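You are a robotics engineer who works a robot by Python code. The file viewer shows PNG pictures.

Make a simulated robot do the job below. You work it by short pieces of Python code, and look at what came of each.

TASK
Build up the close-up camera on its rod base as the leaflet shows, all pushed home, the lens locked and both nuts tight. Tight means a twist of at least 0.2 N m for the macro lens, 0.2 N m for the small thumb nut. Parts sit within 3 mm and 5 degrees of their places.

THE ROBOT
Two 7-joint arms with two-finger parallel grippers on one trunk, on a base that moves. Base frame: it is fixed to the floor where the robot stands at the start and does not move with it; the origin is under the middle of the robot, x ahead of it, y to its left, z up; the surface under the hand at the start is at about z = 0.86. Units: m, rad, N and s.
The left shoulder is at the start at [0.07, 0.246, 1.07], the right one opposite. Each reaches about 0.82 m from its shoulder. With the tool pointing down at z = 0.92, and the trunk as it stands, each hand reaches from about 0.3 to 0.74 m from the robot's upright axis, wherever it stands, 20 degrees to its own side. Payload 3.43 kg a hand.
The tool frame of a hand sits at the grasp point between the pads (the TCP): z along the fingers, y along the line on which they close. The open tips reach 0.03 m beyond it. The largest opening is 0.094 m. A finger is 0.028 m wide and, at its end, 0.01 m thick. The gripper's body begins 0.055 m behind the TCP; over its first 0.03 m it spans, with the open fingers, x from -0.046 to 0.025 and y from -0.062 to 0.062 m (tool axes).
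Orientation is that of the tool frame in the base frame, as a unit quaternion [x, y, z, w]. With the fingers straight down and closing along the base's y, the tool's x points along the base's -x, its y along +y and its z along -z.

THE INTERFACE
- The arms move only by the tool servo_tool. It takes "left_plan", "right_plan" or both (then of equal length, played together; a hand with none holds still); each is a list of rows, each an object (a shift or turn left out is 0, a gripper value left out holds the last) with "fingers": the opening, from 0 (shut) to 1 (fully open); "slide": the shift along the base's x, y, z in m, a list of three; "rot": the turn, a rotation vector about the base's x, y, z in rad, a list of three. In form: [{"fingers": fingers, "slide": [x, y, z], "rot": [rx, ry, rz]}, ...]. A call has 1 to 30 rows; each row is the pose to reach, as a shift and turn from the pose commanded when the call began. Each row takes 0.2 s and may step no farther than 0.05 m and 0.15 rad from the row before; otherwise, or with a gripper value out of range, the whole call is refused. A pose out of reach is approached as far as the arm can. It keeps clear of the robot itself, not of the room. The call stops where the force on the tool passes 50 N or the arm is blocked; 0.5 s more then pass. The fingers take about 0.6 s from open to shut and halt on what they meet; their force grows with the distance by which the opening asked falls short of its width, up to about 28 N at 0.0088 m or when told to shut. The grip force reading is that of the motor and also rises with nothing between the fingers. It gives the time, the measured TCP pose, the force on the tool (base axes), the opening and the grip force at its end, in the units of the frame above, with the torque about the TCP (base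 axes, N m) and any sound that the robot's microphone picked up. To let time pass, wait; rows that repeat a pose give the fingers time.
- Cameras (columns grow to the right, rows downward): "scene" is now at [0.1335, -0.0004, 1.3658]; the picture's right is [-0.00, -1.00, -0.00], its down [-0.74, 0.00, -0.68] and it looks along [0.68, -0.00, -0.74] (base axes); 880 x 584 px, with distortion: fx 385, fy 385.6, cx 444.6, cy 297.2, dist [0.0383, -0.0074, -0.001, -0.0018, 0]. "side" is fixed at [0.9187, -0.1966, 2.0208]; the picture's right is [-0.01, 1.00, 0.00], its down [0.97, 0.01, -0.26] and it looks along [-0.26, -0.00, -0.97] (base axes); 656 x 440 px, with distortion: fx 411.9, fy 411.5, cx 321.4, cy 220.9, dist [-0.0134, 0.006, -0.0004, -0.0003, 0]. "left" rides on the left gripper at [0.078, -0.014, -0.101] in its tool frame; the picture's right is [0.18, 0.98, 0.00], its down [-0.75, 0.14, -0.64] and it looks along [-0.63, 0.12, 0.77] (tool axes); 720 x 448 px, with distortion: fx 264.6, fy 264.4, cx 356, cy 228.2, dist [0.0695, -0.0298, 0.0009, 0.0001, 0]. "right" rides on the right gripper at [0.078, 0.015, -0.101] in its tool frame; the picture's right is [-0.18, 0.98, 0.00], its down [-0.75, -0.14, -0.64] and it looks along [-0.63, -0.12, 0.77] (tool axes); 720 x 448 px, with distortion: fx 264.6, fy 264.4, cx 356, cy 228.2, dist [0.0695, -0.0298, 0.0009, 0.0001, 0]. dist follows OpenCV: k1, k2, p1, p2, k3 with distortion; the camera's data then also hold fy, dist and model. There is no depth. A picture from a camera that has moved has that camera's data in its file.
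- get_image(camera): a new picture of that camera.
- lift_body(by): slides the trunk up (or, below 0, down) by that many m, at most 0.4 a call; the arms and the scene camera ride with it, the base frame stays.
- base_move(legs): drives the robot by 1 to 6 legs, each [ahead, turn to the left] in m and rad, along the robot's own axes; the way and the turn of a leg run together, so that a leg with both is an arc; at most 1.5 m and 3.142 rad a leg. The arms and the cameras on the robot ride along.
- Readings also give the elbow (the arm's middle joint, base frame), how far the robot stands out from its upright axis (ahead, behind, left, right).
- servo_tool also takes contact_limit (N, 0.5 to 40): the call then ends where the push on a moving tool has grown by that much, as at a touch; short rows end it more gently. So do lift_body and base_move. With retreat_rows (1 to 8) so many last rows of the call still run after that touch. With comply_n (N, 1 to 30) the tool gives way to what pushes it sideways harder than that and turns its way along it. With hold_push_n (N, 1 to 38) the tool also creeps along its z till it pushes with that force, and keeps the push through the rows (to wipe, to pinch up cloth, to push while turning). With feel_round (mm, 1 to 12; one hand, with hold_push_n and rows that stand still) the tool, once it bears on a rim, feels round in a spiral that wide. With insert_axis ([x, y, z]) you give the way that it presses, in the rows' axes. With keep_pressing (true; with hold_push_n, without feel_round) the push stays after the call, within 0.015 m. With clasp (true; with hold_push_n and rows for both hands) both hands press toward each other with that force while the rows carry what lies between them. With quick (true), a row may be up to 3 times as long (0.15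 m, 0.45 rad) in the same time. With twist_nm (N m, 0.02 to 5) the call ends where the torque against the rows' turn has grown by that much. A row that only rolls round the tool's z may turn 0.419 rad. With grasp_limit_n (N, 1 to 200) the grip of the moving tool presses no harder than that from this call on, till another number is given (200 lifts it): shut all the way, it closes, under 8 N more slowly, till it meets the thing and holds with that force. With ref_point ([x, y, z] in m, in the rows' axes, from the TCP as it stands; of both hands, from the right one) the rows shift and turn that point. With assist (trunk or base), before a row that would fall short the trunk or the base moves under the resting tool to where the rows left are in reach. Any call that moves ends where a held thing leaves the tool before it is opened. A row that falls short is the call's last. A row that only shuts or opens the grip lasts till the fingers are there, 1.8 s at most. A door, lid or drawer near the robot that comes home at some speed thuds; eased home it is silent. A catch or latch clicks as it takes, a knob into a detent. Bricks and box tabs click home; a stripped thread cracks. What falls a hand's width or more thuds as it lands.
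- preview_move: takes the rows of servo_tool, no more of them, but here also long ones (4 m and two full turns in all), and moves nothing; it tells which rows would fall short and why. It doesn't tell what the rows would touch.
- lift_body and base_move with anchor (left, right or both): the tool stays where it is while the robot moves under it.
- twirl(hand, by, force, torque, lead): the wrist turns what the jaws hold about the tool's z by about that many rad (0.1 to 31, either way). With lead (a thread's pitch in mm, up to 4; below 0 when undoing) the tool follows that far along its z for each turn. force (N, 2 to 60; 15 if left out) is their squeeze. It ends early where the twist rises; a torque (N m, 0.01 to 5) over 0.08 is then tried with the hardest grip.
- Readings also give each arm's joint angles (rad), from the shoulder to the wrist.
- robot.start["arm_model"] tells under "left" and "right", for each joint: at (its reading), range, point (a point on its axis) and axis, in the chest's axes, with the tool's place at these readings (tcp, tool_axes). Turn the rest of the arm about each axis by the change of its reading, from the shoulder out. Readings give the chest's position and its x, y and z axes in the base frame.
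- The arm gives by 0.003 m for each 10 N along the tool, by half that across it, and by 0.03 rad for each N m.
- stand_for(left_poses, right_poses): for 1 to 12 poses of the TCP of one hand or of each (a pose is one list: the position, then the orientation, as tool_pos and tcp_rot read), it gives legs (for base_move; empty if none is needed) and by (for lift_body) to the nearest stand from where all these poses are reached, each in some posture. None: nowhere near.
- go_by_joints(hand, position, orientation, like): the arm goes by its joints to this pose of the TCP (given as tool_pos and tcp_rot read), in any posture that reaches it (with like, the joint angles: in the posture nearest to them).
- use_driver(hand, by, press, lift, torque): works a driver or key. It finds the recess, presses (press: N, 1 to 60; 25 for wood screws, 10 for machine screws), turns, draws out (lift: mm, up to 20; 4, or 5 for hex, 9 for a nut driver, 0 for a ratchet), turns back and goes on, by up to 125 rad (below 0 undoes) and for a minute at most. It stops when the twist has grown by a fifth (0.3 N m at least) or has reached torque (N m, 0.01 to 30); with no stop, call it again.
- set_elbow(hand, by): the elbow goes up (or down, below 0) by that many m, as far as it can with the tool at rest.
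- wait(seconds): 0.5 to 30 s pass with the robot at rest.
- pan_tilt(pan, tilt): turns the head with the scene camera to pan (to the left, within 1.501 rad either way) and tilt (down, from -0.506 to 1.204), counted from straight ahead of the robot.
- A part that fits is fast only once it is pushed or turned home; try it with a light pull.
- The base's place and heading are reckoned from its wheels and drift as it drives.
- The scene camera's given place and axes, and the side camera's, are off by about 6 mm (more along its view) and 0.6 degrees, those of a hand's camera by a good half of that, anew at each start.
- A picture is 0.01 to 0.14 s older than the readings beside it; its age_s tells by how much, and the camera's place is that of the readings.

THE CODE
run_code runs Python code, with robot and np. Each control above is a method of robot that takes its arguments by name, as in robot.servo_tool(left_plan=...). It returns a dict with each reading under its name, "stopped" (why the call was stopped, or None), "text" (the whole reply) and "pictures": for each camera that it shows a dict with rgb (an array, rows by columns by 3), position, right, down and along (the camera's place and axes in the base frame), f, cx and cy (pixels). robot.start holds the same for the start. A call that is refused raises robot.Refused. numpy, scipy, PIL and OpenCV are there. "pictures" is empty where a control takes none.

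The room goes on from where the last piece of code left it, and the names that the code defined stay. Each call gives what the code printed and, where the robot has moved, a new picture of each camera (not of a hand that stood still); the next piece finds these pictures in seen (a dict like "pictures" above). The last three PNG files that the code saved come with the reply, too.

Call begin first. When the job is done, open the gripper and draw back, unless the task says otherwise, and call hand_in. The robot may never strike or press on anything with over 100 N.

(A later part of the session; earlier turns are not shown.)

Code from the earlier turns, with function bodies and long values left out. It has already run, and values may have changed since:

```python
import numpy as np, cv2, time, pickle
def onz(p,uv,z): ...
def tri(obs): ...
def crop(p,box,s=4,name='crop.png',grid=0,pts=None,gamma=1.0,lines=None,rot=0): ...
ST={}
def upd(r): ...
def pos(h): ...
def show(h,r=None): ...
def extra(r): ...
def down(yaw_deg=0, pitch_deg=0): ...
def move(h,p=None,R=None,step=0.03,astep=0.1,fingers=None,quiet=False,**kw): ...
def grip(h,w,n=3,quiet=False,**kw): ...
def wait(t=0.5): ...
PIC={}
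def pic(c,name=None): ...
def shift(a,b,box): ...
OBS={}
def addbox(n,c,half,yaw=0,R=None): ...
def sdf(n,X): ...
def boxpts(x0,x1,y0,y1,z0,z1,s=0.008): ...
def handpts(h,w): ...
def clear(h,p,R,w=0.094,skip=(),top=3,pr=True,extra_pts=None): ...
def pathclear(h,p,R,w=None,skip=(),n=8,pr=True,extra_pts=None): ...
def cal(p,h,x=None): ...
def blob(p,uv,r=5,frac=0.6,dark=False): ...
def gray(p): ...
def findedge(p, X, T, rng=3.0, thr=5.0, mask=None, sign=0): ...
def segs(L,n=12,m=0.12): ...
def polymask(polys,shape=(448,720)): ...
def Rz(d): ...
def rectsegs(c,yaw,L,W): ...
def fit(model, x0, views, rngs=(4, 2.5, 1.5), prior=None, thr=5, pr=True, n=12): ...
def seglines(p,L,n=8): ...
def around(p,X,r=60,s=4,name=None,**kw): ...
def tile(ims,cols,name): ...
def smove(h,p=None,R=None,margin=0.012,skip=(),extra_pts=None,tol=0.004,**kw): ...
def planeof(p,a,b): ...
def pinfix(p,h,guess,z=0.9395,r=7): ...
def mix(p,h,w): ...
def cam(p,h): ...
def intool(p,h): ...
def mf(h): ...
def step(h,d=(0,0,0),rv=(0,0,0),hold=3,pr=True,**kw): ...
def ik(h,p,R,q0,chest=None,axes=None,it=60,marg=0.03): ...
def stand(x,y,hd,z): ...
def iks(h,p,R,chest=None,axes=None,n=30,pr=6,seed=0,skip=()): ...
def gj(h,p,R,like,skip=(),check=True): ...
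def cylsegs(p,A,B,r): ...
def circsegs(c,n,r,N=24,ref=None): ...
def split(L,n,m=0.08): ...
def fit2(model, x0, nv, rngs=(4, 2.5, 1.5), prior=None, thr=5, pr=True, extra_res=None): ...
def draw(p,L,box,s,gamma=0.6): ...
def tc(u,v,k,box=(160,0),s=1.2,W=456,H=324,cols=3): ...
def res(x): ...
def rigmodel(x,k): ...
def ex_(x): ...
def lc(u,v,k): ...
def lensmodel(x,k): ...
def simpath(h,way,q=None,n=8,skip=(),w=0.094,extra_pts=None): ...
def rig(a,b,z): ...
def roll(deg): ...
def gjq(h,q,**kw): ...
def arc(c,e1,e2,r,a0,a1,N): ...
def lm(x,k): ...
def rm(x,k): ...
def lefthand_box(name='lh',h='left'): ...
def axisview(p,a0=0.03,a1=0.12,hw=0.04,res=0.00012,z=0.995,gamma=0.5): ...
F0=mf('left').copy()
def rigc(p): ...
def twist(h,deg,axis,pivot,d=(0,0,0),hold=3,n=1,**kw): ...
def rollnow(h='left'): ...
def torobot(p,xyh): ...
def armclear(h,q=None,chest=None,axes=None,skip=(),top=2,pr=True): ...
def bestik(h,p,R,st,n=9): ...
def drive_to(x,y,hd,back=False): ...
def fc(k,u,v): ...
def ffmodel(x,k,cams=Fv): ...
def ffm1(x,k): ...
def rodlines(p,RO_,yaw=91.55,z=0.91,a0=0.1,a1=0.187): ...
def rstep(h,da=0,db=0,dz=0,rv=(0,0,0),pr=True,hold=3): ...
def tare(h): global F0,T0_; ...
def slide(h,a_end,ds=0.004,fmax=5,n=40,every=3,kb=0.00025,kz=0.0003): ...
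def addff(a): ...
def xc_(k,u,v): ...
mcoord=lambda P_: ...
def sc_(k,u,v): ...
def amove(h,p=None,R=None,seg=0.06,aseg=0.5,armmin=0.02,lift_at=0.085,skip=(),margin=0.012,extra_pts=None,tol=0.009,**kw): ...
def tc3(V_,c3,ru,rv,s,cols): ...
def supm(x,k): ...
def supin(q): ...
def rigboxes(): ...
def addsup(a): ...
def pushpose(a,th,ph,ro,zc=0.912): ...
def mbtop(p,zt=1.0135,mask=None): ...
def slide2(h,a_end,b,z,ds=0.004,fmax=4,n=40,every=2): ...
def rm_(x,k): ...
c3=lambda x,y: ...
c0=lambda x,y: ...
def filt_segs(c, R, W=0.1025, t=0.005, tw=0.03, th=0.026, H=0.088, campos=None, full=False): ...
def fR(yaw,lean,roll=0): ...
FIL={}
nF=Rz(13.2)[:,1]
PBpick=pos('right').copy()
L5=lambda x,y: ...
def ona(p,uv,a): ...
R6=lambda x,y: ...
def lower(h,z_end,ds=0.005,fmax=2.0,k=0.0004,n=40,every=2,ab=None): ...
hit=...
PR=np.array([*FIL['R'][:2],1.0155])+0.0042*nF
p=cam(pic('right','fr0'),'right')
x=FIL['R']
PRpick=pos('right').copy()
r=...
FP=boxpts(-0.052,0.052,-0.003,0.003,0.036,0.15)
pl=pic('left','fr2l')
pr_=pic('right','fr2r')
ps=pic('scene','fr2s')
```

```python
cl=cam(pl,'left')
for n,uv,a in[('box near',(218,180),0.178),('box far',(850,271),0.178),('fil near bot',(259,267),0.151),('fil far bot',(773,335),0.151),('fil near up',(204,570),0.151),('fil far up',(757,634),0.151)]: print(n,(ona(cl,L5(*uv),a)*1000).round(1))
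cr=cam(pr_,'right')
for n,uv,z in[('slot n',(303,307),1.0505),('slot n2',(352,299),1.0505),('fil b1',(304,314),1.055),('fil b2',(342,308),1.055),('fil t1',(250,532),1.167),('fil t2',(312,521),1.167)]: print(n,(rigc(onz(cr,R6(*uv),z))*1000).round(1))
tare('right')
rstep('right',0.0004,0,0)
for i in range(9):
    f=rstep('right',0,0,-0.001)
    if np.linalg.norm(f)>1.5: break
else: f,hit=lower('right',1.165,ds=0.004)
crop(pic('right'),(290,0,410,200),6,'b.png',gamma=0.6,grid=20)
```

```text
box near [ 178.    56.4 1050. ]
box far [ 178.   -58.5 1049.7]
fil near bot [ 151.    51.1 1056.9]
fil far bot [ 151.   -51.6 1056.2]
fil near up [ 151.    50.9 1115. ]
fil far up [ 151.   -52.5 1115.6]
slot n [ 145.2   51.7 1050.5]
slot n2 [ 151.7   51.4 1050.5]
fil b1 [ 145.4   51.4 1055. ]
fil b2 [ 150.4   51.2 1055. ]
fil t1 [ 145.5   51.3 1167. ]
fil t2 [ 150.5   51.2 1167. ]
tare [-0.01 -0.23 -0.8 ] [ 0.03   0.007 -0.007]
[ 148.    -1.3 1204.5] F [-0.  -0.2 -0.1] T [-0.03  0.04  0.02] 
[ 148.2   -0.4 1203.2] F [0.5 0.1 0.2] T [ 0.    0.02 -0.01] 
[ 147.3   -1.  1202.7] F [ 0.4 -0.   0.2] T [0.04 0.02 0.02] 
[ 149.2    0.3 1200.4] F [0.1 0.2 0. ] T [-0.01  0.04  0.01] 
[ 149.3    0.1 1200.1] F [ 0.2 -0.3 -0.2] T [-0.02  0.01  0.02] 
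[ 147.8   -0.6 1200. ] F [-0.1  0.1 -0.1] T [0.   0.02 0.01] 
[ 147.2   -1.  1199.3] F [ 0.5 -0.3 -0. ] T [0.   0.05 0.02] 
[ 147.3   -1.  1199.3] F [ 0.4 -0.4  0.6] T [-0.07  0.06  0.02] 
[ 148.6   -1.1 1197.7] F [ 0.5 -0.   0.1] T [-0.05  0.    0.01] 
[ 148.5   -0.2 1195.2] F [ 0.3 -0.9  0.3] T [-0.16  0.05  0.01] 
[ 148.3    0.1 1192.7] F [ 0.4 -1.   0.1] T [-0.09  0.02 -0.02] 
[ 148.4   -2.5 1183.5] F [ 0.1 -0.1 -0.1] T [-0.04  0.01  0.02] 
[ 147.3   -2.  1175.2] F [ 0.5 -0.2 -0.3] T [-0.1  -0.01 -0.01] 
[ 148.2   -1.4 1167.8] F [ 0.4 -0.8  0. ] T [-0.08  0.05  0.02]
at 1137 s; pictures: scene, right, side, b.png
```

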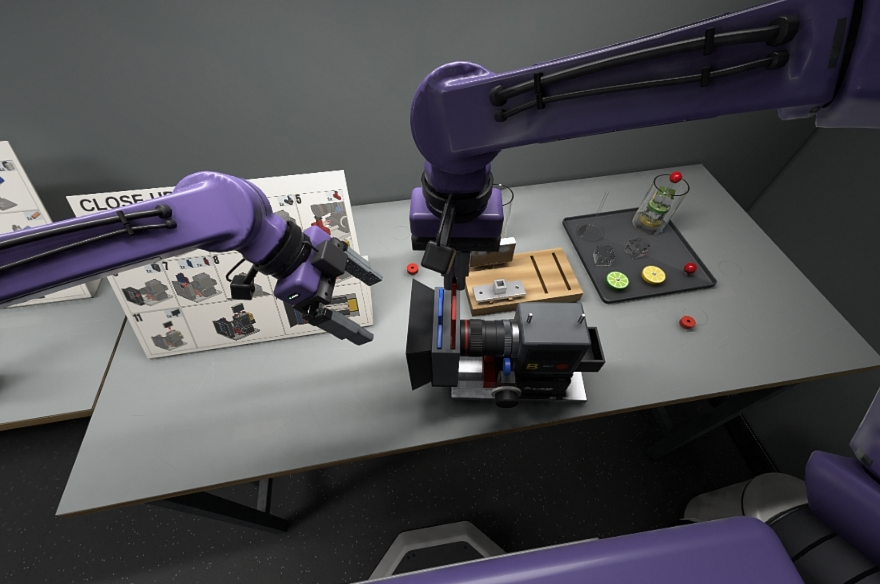

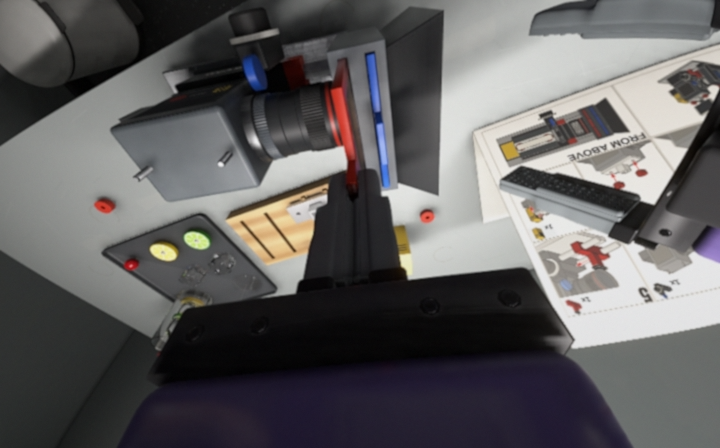

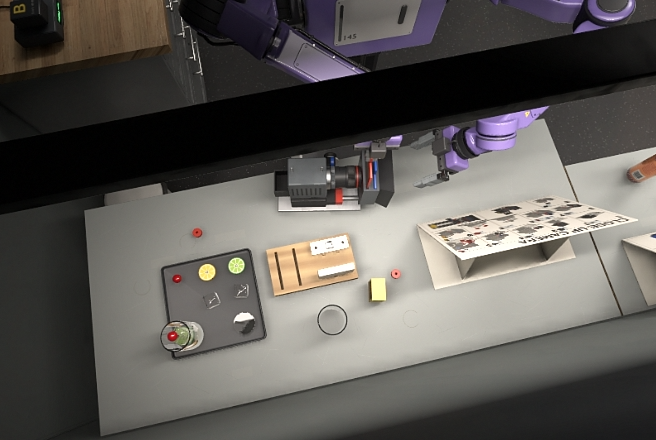

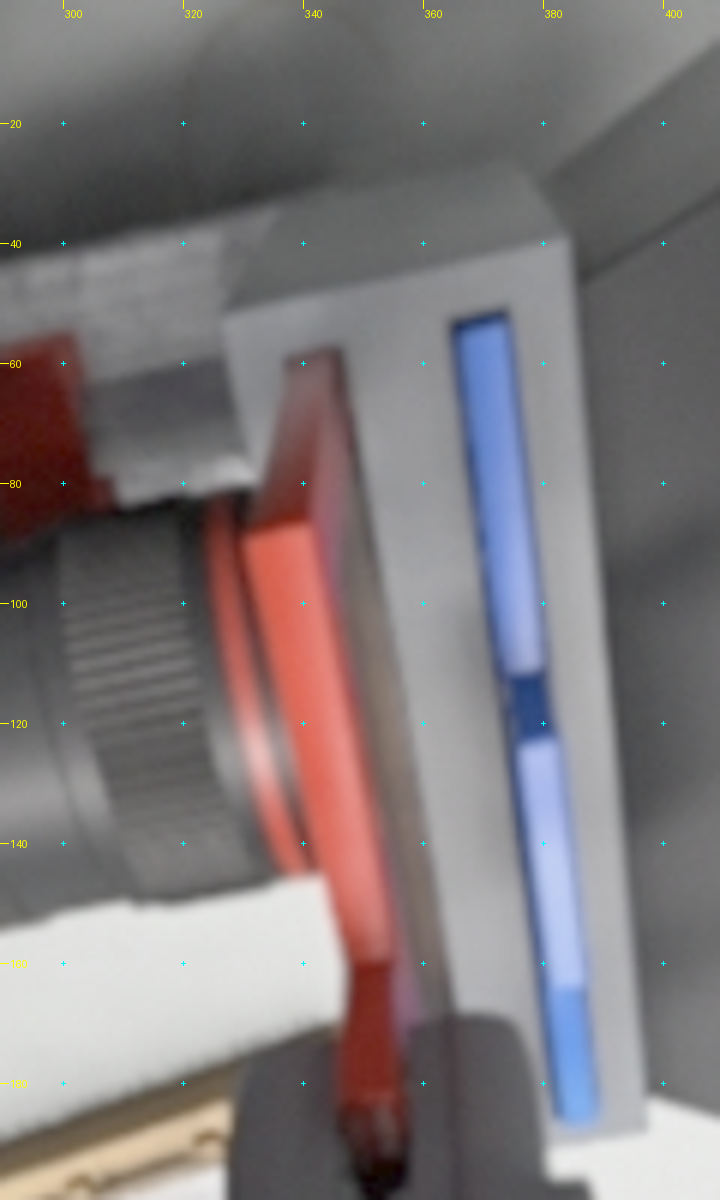

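```python
rstep('right',0.0002,-0.0007,0)
f,hit=lower('right',1.114)
if not hit: f,hit=lower('right',1.098,ds=0.003,every=1)
if not hit: f,hit=lower('right',1.086,ds=0.001,every=1)
around(cam(pic('left'),'left'),rig(0.167,0,1.03),(100,90),5,'a.png',gamma=0.55,grid=20)
around(pic('scene'),rig(0.167,0,1.05),(45,55),9,'c.png',gamma=0.6)
```

```text
[ 149.5   -3.7 1164. ] F [ 0.3  0.  -0.1] T [-0.02  0.02 -0.01] 
[ 148.3   -3.1 1159.9] F [ 0.3  0.1 -0.2] T [-0.03  0.06 -0.02] 
[ 148.    -3.8 1149.9] F [0.4 0.2 0.1] T [0.01 0.02 0.01] 
[ 149.2   -3.3 1140. ] F [-0.1  0.5 -0.2] T [0.05 0.06 0.04] 
[ 148.3   -1.6 1130.8] F [ 0.4 -0.4 -0.1] T [-0.    0.07  0.02] 
[ 149.4   -2.1 1121.4] F [ 0.   0.5 -0.3] T [-0.01  0.05  0.01] 
[ 149.1   -1.8 1114.6] F [ 0.3 -0.1  0.4] T [ 0.    0.02 -0.  ] 
[ 148.5   -3.2 1110.3] F [0.  1.3 0. ] T [0.02 0.05 0.03] 
[ 149.8   -1.4 1108.1] F [0.1 0.  0.2] T [-0.04  0.08 -0.  ] 
[ 149.5   -2.  1105.7] F [ 0.1 -0.   0.2] T [ 0.    0.05 -0.  ] 
[ 149.    -1.5 1101.1] F [ 0.5  0.3 -0.1] T [-0.06  0.04  0.02] 
[ 149.    -1.4 1099.2] F [0.  0.1 0.3] T [-0.03  0.03 -0.  ] 
[ 149.3   -2.3 1097.8] F [-0.2 -0.3  0. ] T [ 0.01  0.03 -0.02] 
[ 149.3   -2.3 1097.5] F [-0.1  0.1  0.5] T [ 0.   -0.    0.02] 
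[ 149.4   -0.6 1095.4] F [ 0.2 -0.  -0.1] T [-0.01  0.02  0.04] 
[ 149.7   -1.2 1095.8] F [0.2 0.2 0.3] T [ 0.01  0.04 -0.02] 
[ 149.9   -1.7 1094.5] F [ 0.3 -0.1  0.2] T [ 0.01  0.03 -0.  ] 
[ 149.8   -3.2 1094. ] F [-0.2  0.4  0.3] T [-0.01  0.03 -0.01] 
[ 149.7   -2.7 1093.9] F [-0.4 -1.1  3.3] T [-0.02  0.06  0.01] 
force [-0.4 -1.1  3.3] [ 0.1497 -0.0027  1.0939]
at 1155 s; pictures: scene, right, side, a.png, c.png
```

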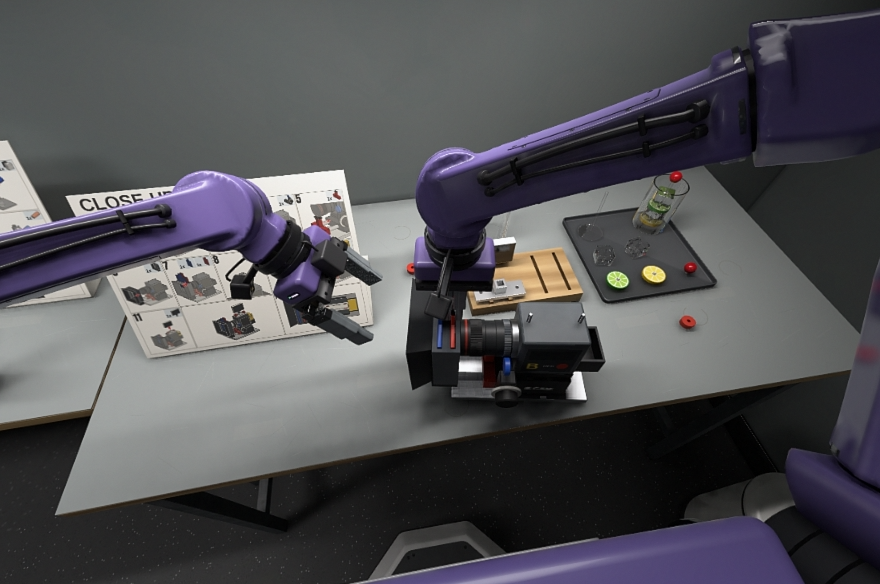

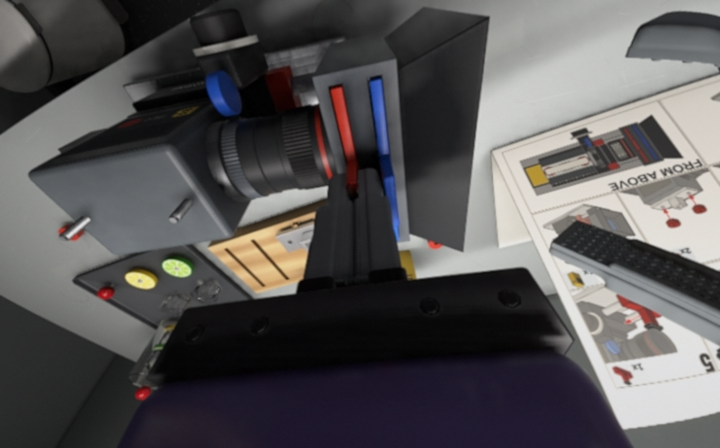

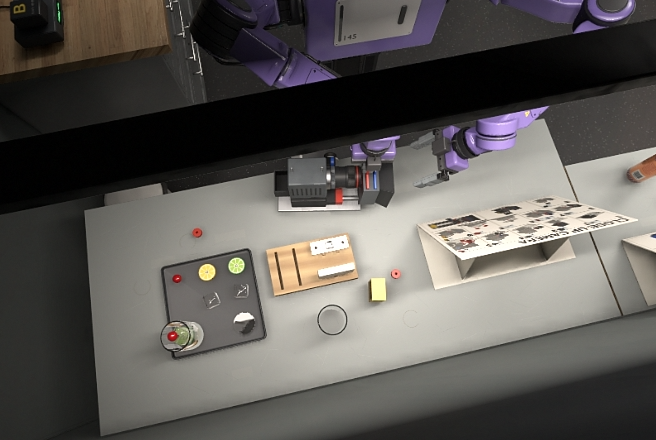

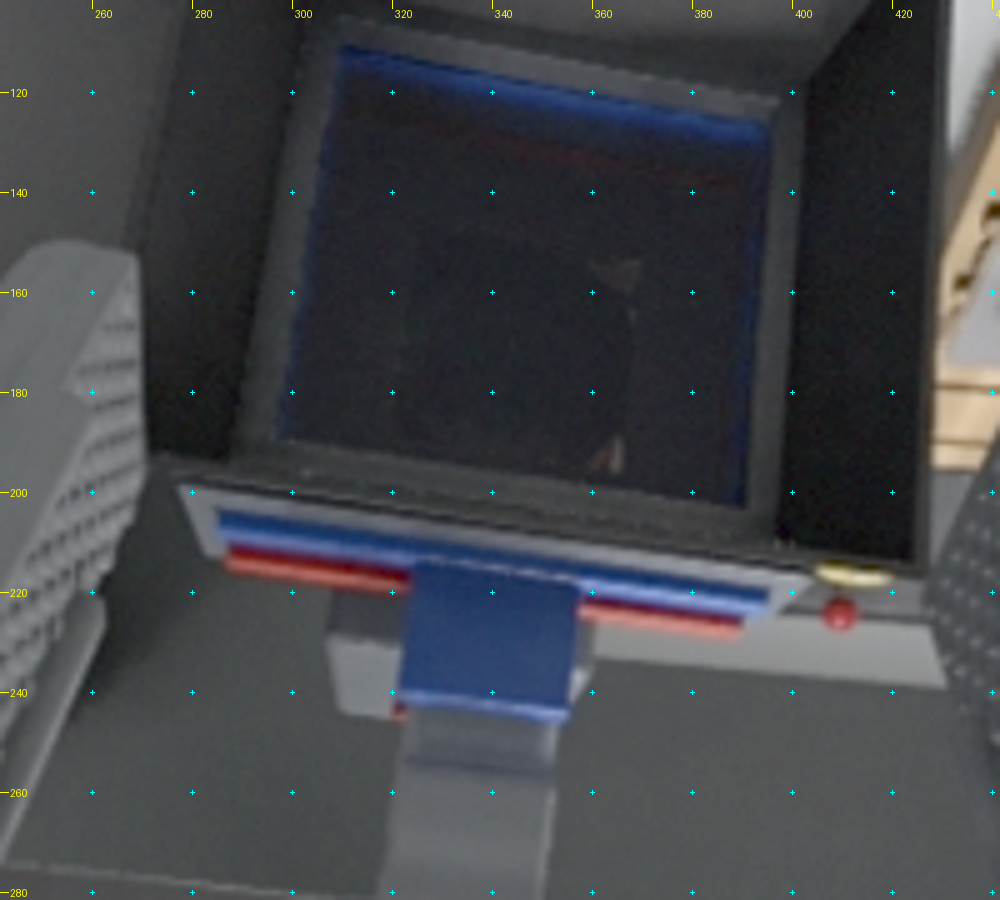

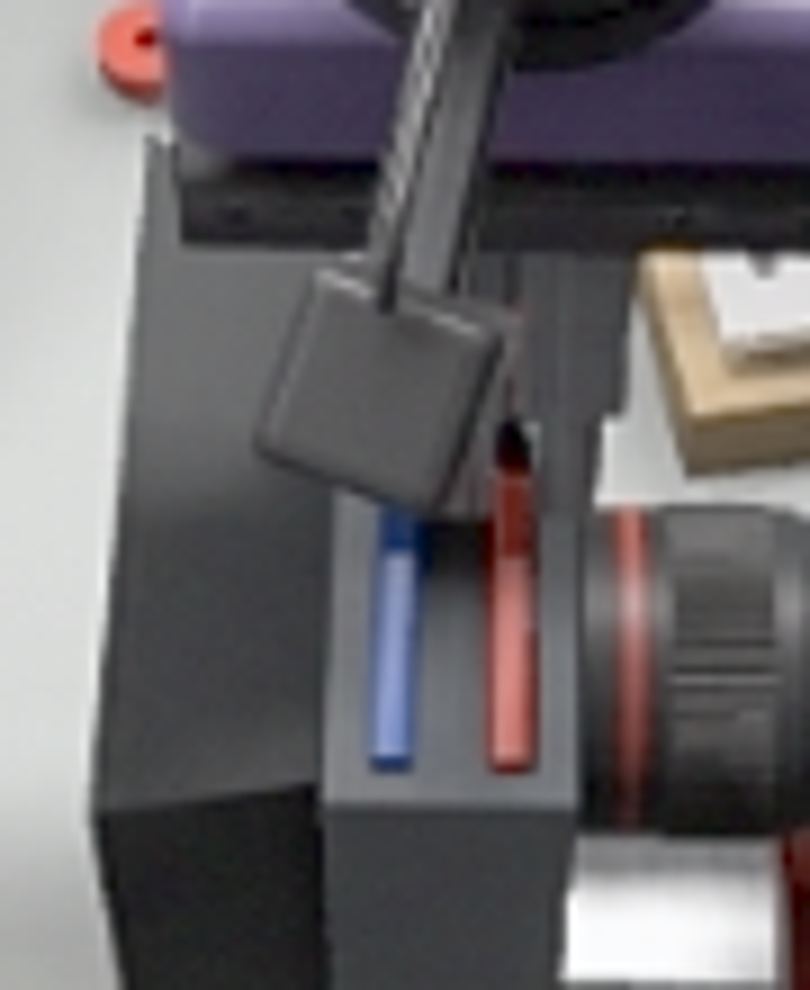

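```python
rstep('right',-0.0003,0,0.0008)
r=upd(robot.servo_tool(right_plan=[{'fingers':float(0.0088/0.094)}]*5));extra(r);show('right')
for i in range(3): rstep('right',0,0,0.003)
move('right',pos('right')+[0,0,0.04],step=0.012,contact_limit=3,tol=0.009)
addbox('tabB',rig(0.1585,-0.001,1.065),[0.013,0.016,0.016],91.55)
grip('right',0.06,n=4)
move('right',rig(0.125,-0.02,1.13),down(1.55),tol=0.009)
wait(0.5);crop(pic('right','fr3'),(280,0,520,220),5,'b.png',gamma=0.6,grid=20)
around(cam(pic('left'),'left'),rig(0.167,0,1.03),(100,90),5,'a.png',gamma=0.55,grid=20)
```

```text
[ 149.7   -2.7 1094. ] F [-0.1  0.1  1.2] T [-0.03  0.03  0.05] 
  >> right joints allow a turn about the tool's z of: [2.269, -5.585]
right pos [ 0.5234 -0.0806  1.0938] x [-0.999 -0.032 -0.004] z [ 0.004 -0.002 -1.   ] F [-0.1, -0.3, -0.3] T [0.04, -0.02, -0.02] open 0.0092 grip 0.1 stop None
[ 148.3   -2.7 1095.6] F [0.4 0.3 1. ] T [ 0.    0.01 -0.02] 
[ 148.4   -3.3 1098.1] F [ 0.4 -0.1  1. ] T [-0.01  0.02 -0.  ] 
[ 148.5   -1.5 1100.4] F [0.4 0.2 0.6] T [-0.02  0.06  0.02] 
  >> right joints allow a turn about the tool's z of: [2.269, -5.76]
right pos [ 0.5221 -0.0808  1.1406] x [-1.    -0.03  -0.004] z [ 0.004 -0.002 -1.   ] F [-0.7, -0.3, 0.5] T [0.03, -0.03, 0.01] open 0.0092 grip 0.1 stop None
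  >> right joints allow a turn about the tool's z of: [2.269, -5.76]
right pos [ 0.5226 -0.0807  1.1405] x [-1.    -0.03  -0.004] z [ 0.004 -0.002 -1.   ] F [-0.5, -0.1, -0.2] T [-0.01, 0.0, 0.0] open 0.0595 grip 0.0 stop None
  >> right joints allow a turn about the tool's z of: [2.269, -5.585]
right pos [ 0.5405 -0.1055  1.1286] x [-1.    -0.024  0.006] z [-0.006 -0.    -1.   ] F [0.1, -0.1, -0.6] T [0.0, -0.03, -0.01] open 0.0595 grip 0.1 stop None
at 1165 s; pictures: scene, right, side, b.png, a.png
```

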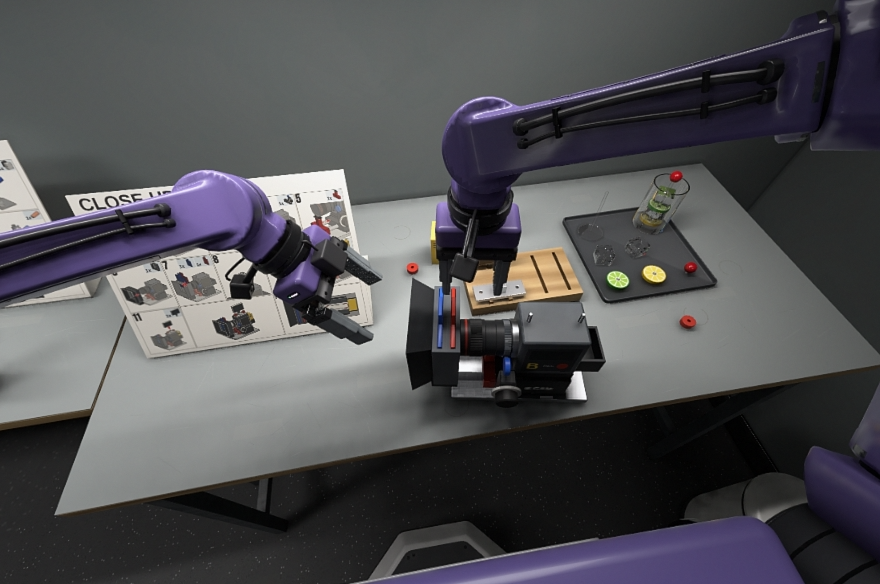

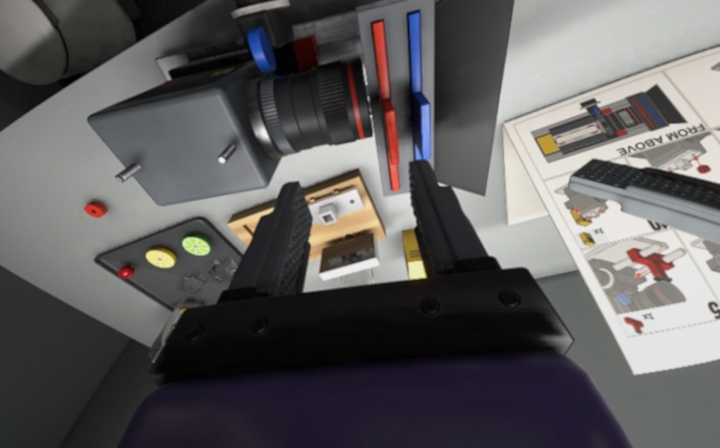

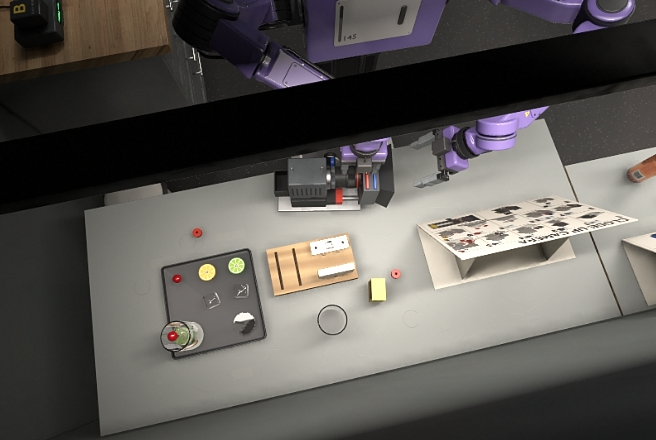

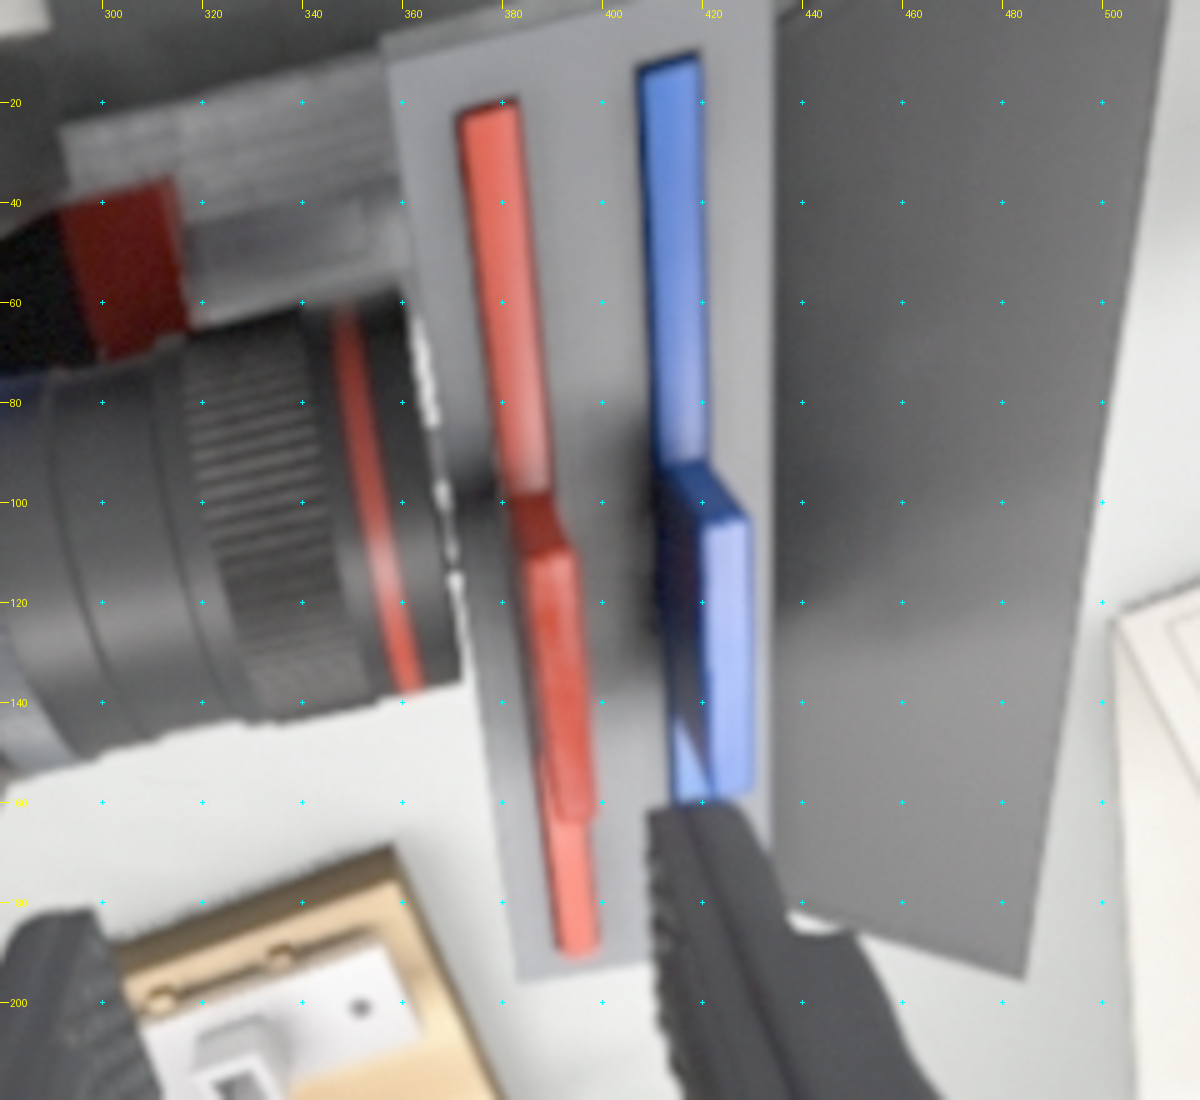

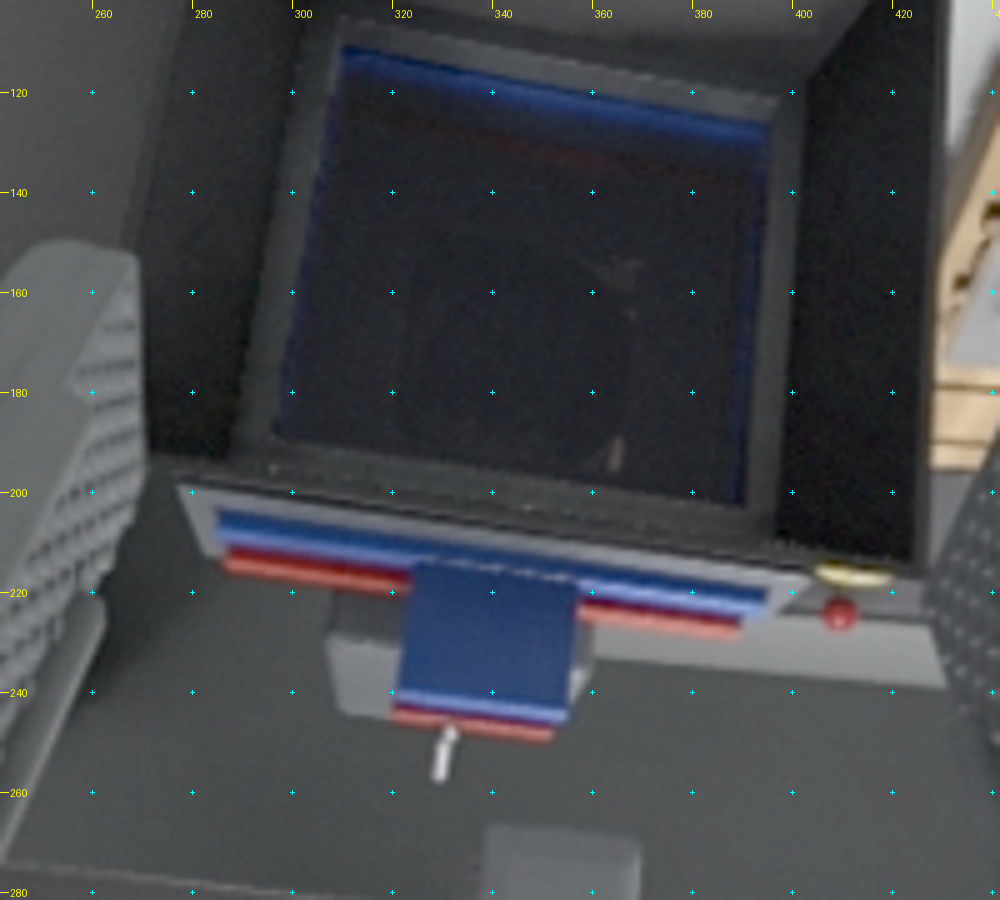

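```python
grip('right',0.094,n=4,quiet=True)
amove('right',rig(0.0,-0.03,1.125),down(1.55));wait(0.5);pic('right','st0')
amove('right',rig(0.0,0.03,1.125),down(91.55));wait(0.5);pic('right','st1')
amove('right',rig(-0.075,-0.03,1.125),down(1.55));wait(0.5);pic('right','st2')
amove('right',[0.66,-0.2,1.13],down(13.2))
amove('right',[0.715,-0.175,1.03],down(13.2));wait(0.5);pic('right','tp0')
for k,n in enumerate(('st0','st1','tp0')): crop(PIC[n],(200,0,520,240),4,'abc'[k]+'.png',grid=20,gamma=0.8 if k<2 else 1.6)
```

```text
at 1187 s; pictures: scene, right, side, a.png, b.png, c.png
```

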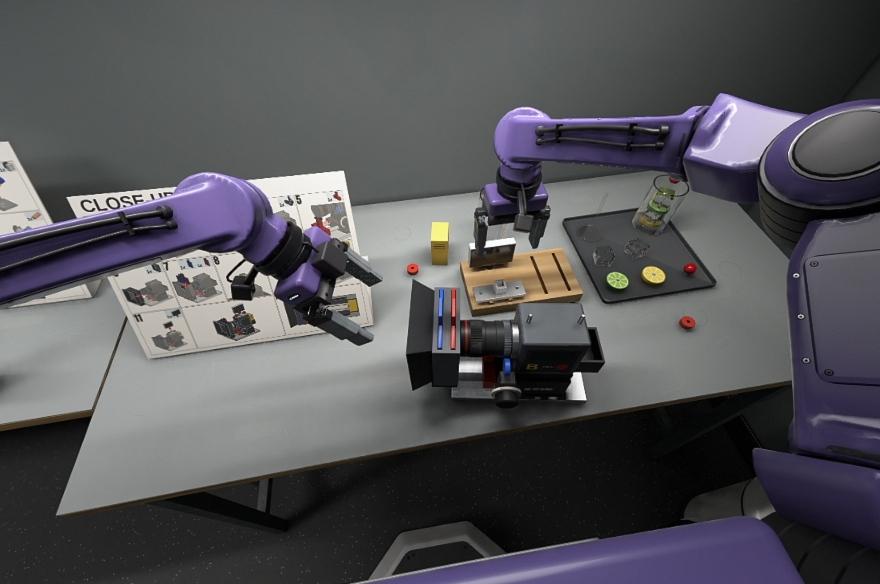

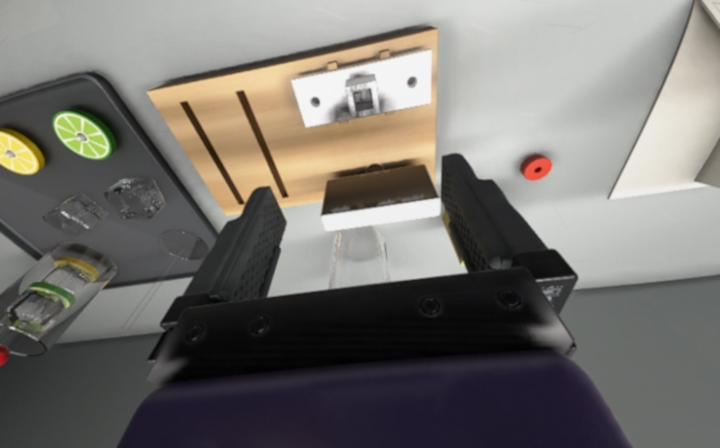

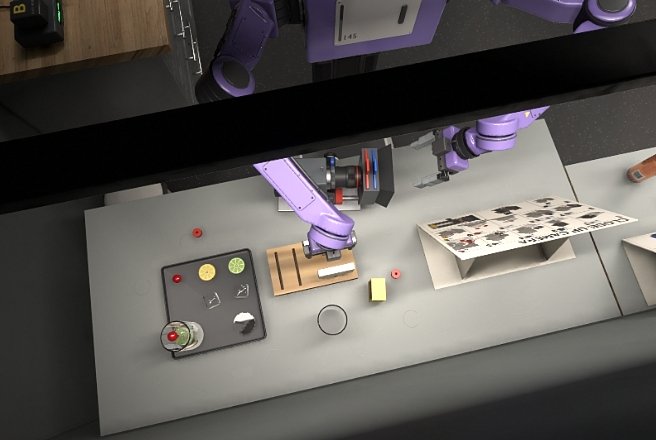

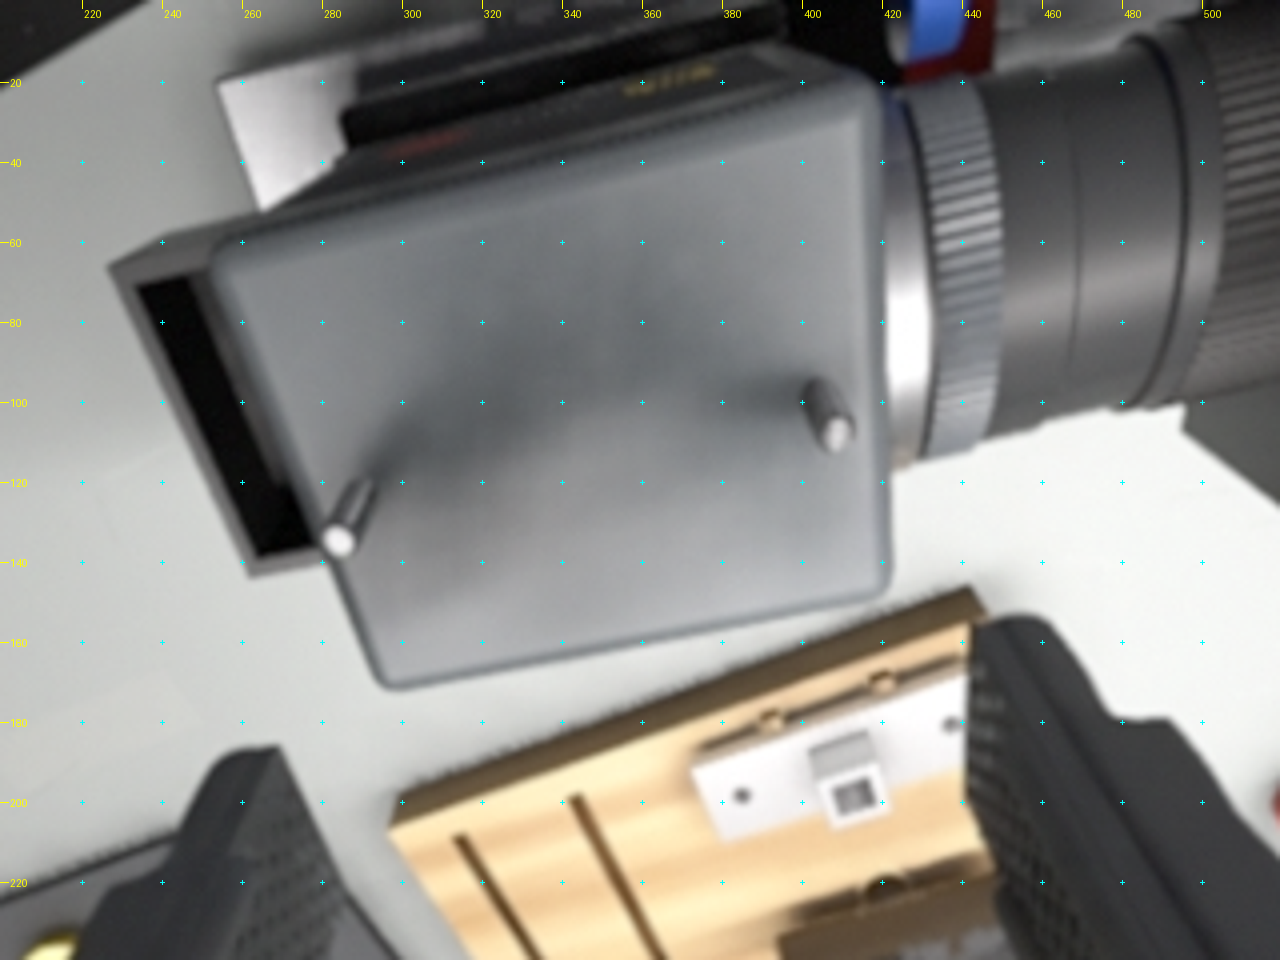

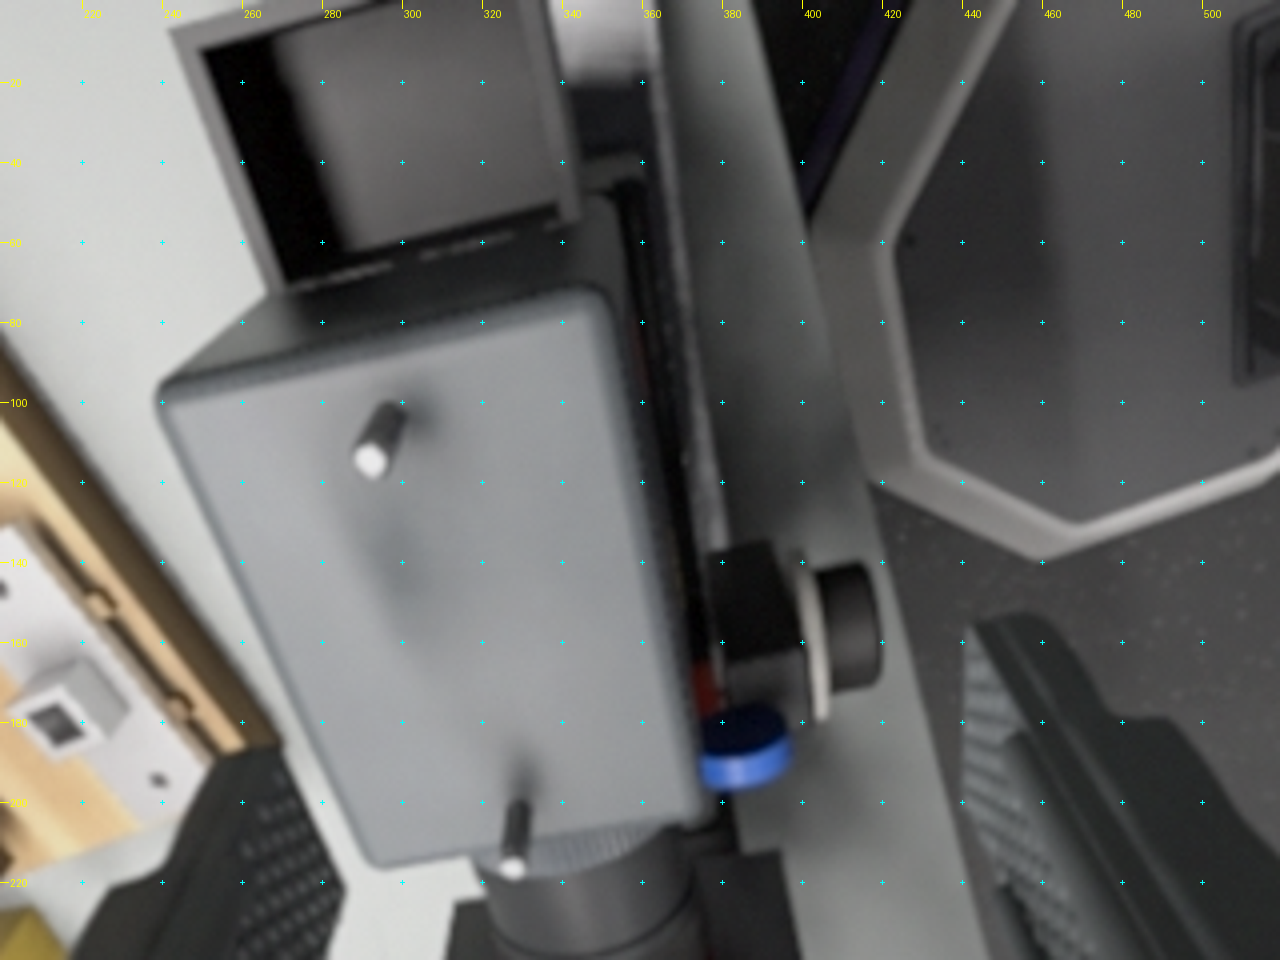

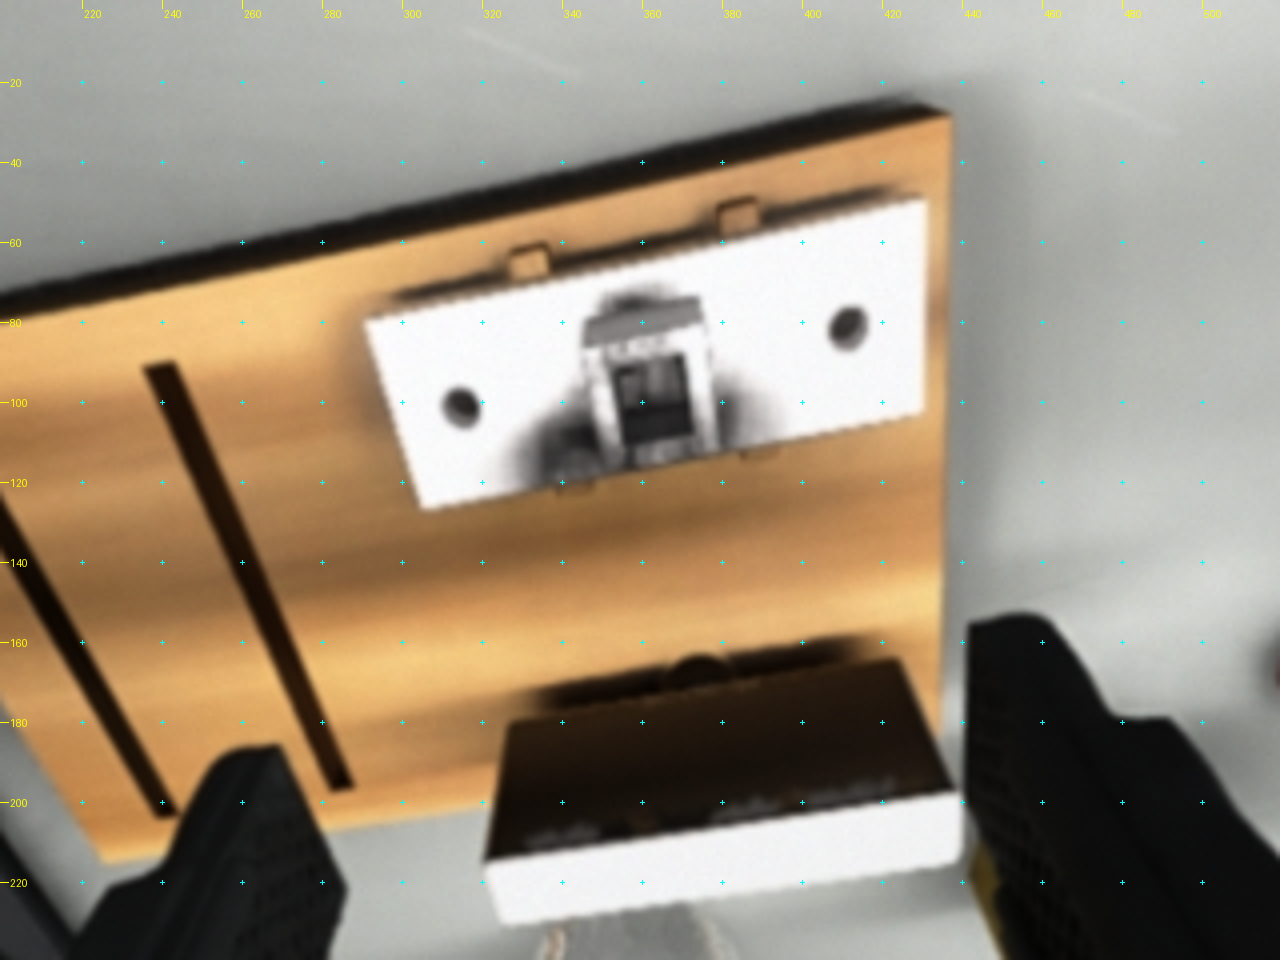

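```python
C={n:cam(PIC[n],'right') for n in('st0','st1','st2','tp0','rk0','rk1','rk2','rk3','fb0','fb1','fr0')}
c4=lambda x,y:(200+x/4-0.5,y/4-0.5)
crop(PIC['st2'],(200,0,520,240),4,'a.png',grid=20,gamma=0.6)
def T(n,*o,r=False):
    X_,e=tri([(C[k],uv) for k,uv in o]);print(n,(rigc(X_) if r else X_).round(4),e);return X_
sR=T('studR',('st0',c4(339,541)),('st1',c4(371,460)),r=True)
sF=T('studF',('st0',c4(837,434)),('st1',c4(513,867)),r=True)
h1=T('hole-y',('tp0',c4(461,407)),('rk3',c3(470,269)),('st0',c4(742,796)),('rk0',c0(876,163)),('rk2',c3(453,162)))
h2=T('hole+y',('tp0',c4(848,328)),('st1',c4(158,780)),('rk0',c0(1084,112)),('rk2',c3(727,91)))
print(np.linalg.norm(h1-h2),(h1+h2)/2,np.degrees(np.arctan2(*(h2-h1)[1::-1])))
T('corner nf-y',('tp0',c4(365,319)),('rk3',c3(419,319)),('rk0',c0(838,116)))
T('corner far-y',('tp0',c4(422,509)),('rk3',c3(531,322)),('rk0',c0(840,221)))
T('sock n-y',('tp0',c4(584,349)),('rk3',c3(410,176)),('st0',c4(815,781)))
T('sock f-y',('tp0',c4(604,469)),('rk3',c3(496,176)),('st0',c4(833,829)))
T('sock n+y',('tp0',c4(704,325)),('rk3',c3(402,65)),('st0',c4(877,762)))
T('sock f+y',('tp0',c4(718,449)),('rk3',c3(496,64)),('st0',c4(891,813)))
T('in n-y',('tp0',c4(612,367)),('rk3',c3(425,155)))
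T('in f+y',('tp0',c4(695,434)),('rk3',c3(478,89)))
T('mon n-y',('tp0',c4(485,861)),('rk3',c3(720,376)),('rk2',c3(479,491)))
T('mon f-y',('tp0',c4(502,925)),('rk3',c3(783,375)),('rk2',c3(494,543)))
T('mon n+y',('tp0',c4(958,790)),('rk0',c0(1143,345)),('rk2',c3(812,424)))
T('mon bot n+y',('tp0',c4(900,658)),('rk0',c0(1070,298)),('rk2',c3(772,357)))
```

```text
studR [-0.0396 -0.0005  1.0669] [[-0.2, -0.6], [-0.6, 0.2]]
studF [0.0358 0.0005 1.0657] [[-0.1, -0.6], [-0.4, 0.2]]
hole-y [ 0.6952 -0.2077  0.9035] [[0.2, -0.5], [-0.3, -0.4], [-0.1, 0.6], [-1.0, 0.7], [0.7, -1.0]]
hole+y [ 0.6781 -0.1331  0.9014] [[0.6, -1.1], [-0.8, 0.4], [-1.8, 0.3], [1.1, -0.9]]
0.07652608411424493 [ 0.6866 -0.1704  0.9024] 102.93420206837916
corner nf-y [ 0.6811 -0.2254  0.9031] [[-0.6, -0.6], [-1.0, -1.0], [-0.6, 1.8]]
corner far-y [ 0.7155 -0.2171  0.9047] [[-0.1, 0.2], [-0.8, -0.7], [-0.4, 0.8]]
sock n-y [ 0.6787 -0.1839  0.9248] [[-0.9, -1.5], [0.4, -2.0], [-0.4, 0.7]]
sock f-y [ 0.6996 -0.1788  0.924 ] [[0.4, 0.3], [-0.4, -1.4], [-0.7, 0.3]]
sock n+y [ 0.6744 -0.1629  0.9242] [[-0.2, -1.1], [0.3, -0.9], [-0.3, 0.4]]
sock f+y [ 0.6958 -0.1577  0.9233] [[0.4, 0.9], [-0.4, 0.3], [-0.1, -0.3]]
in n-y [ 0.6818 -0.1788  0.9273] [[-0.8, 0.4], [-0.2, -1.0]]
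in f+y [ 0.6926 -0.1629  0.9244] [[-0.4, 0.2], [-0.1, -0.5]]
mon n-y [ 0.7657 -0.2009  0.9604] [[-0.7, 0.7], [0.2, -1.5], [-0.5, -0.3]]
mon f-y [ 0.7817 -0.1973  0.9611] [[-0.1, 0.5], [0.3, -0.4], [-0.3, -0.5]]
mon n+y [ 0.744  -0.1096  0.961 ] [[0.0, 0.7], [-0.4, -0.2], [0.3, -0.5]]
mon bot n+y [ 0.7438 -0.1102  0.907 ] [[-0.3, 0.9], [-0.3, -0.2], [0.6, -0.6]]
at 1187 s; pictures: a.png
```

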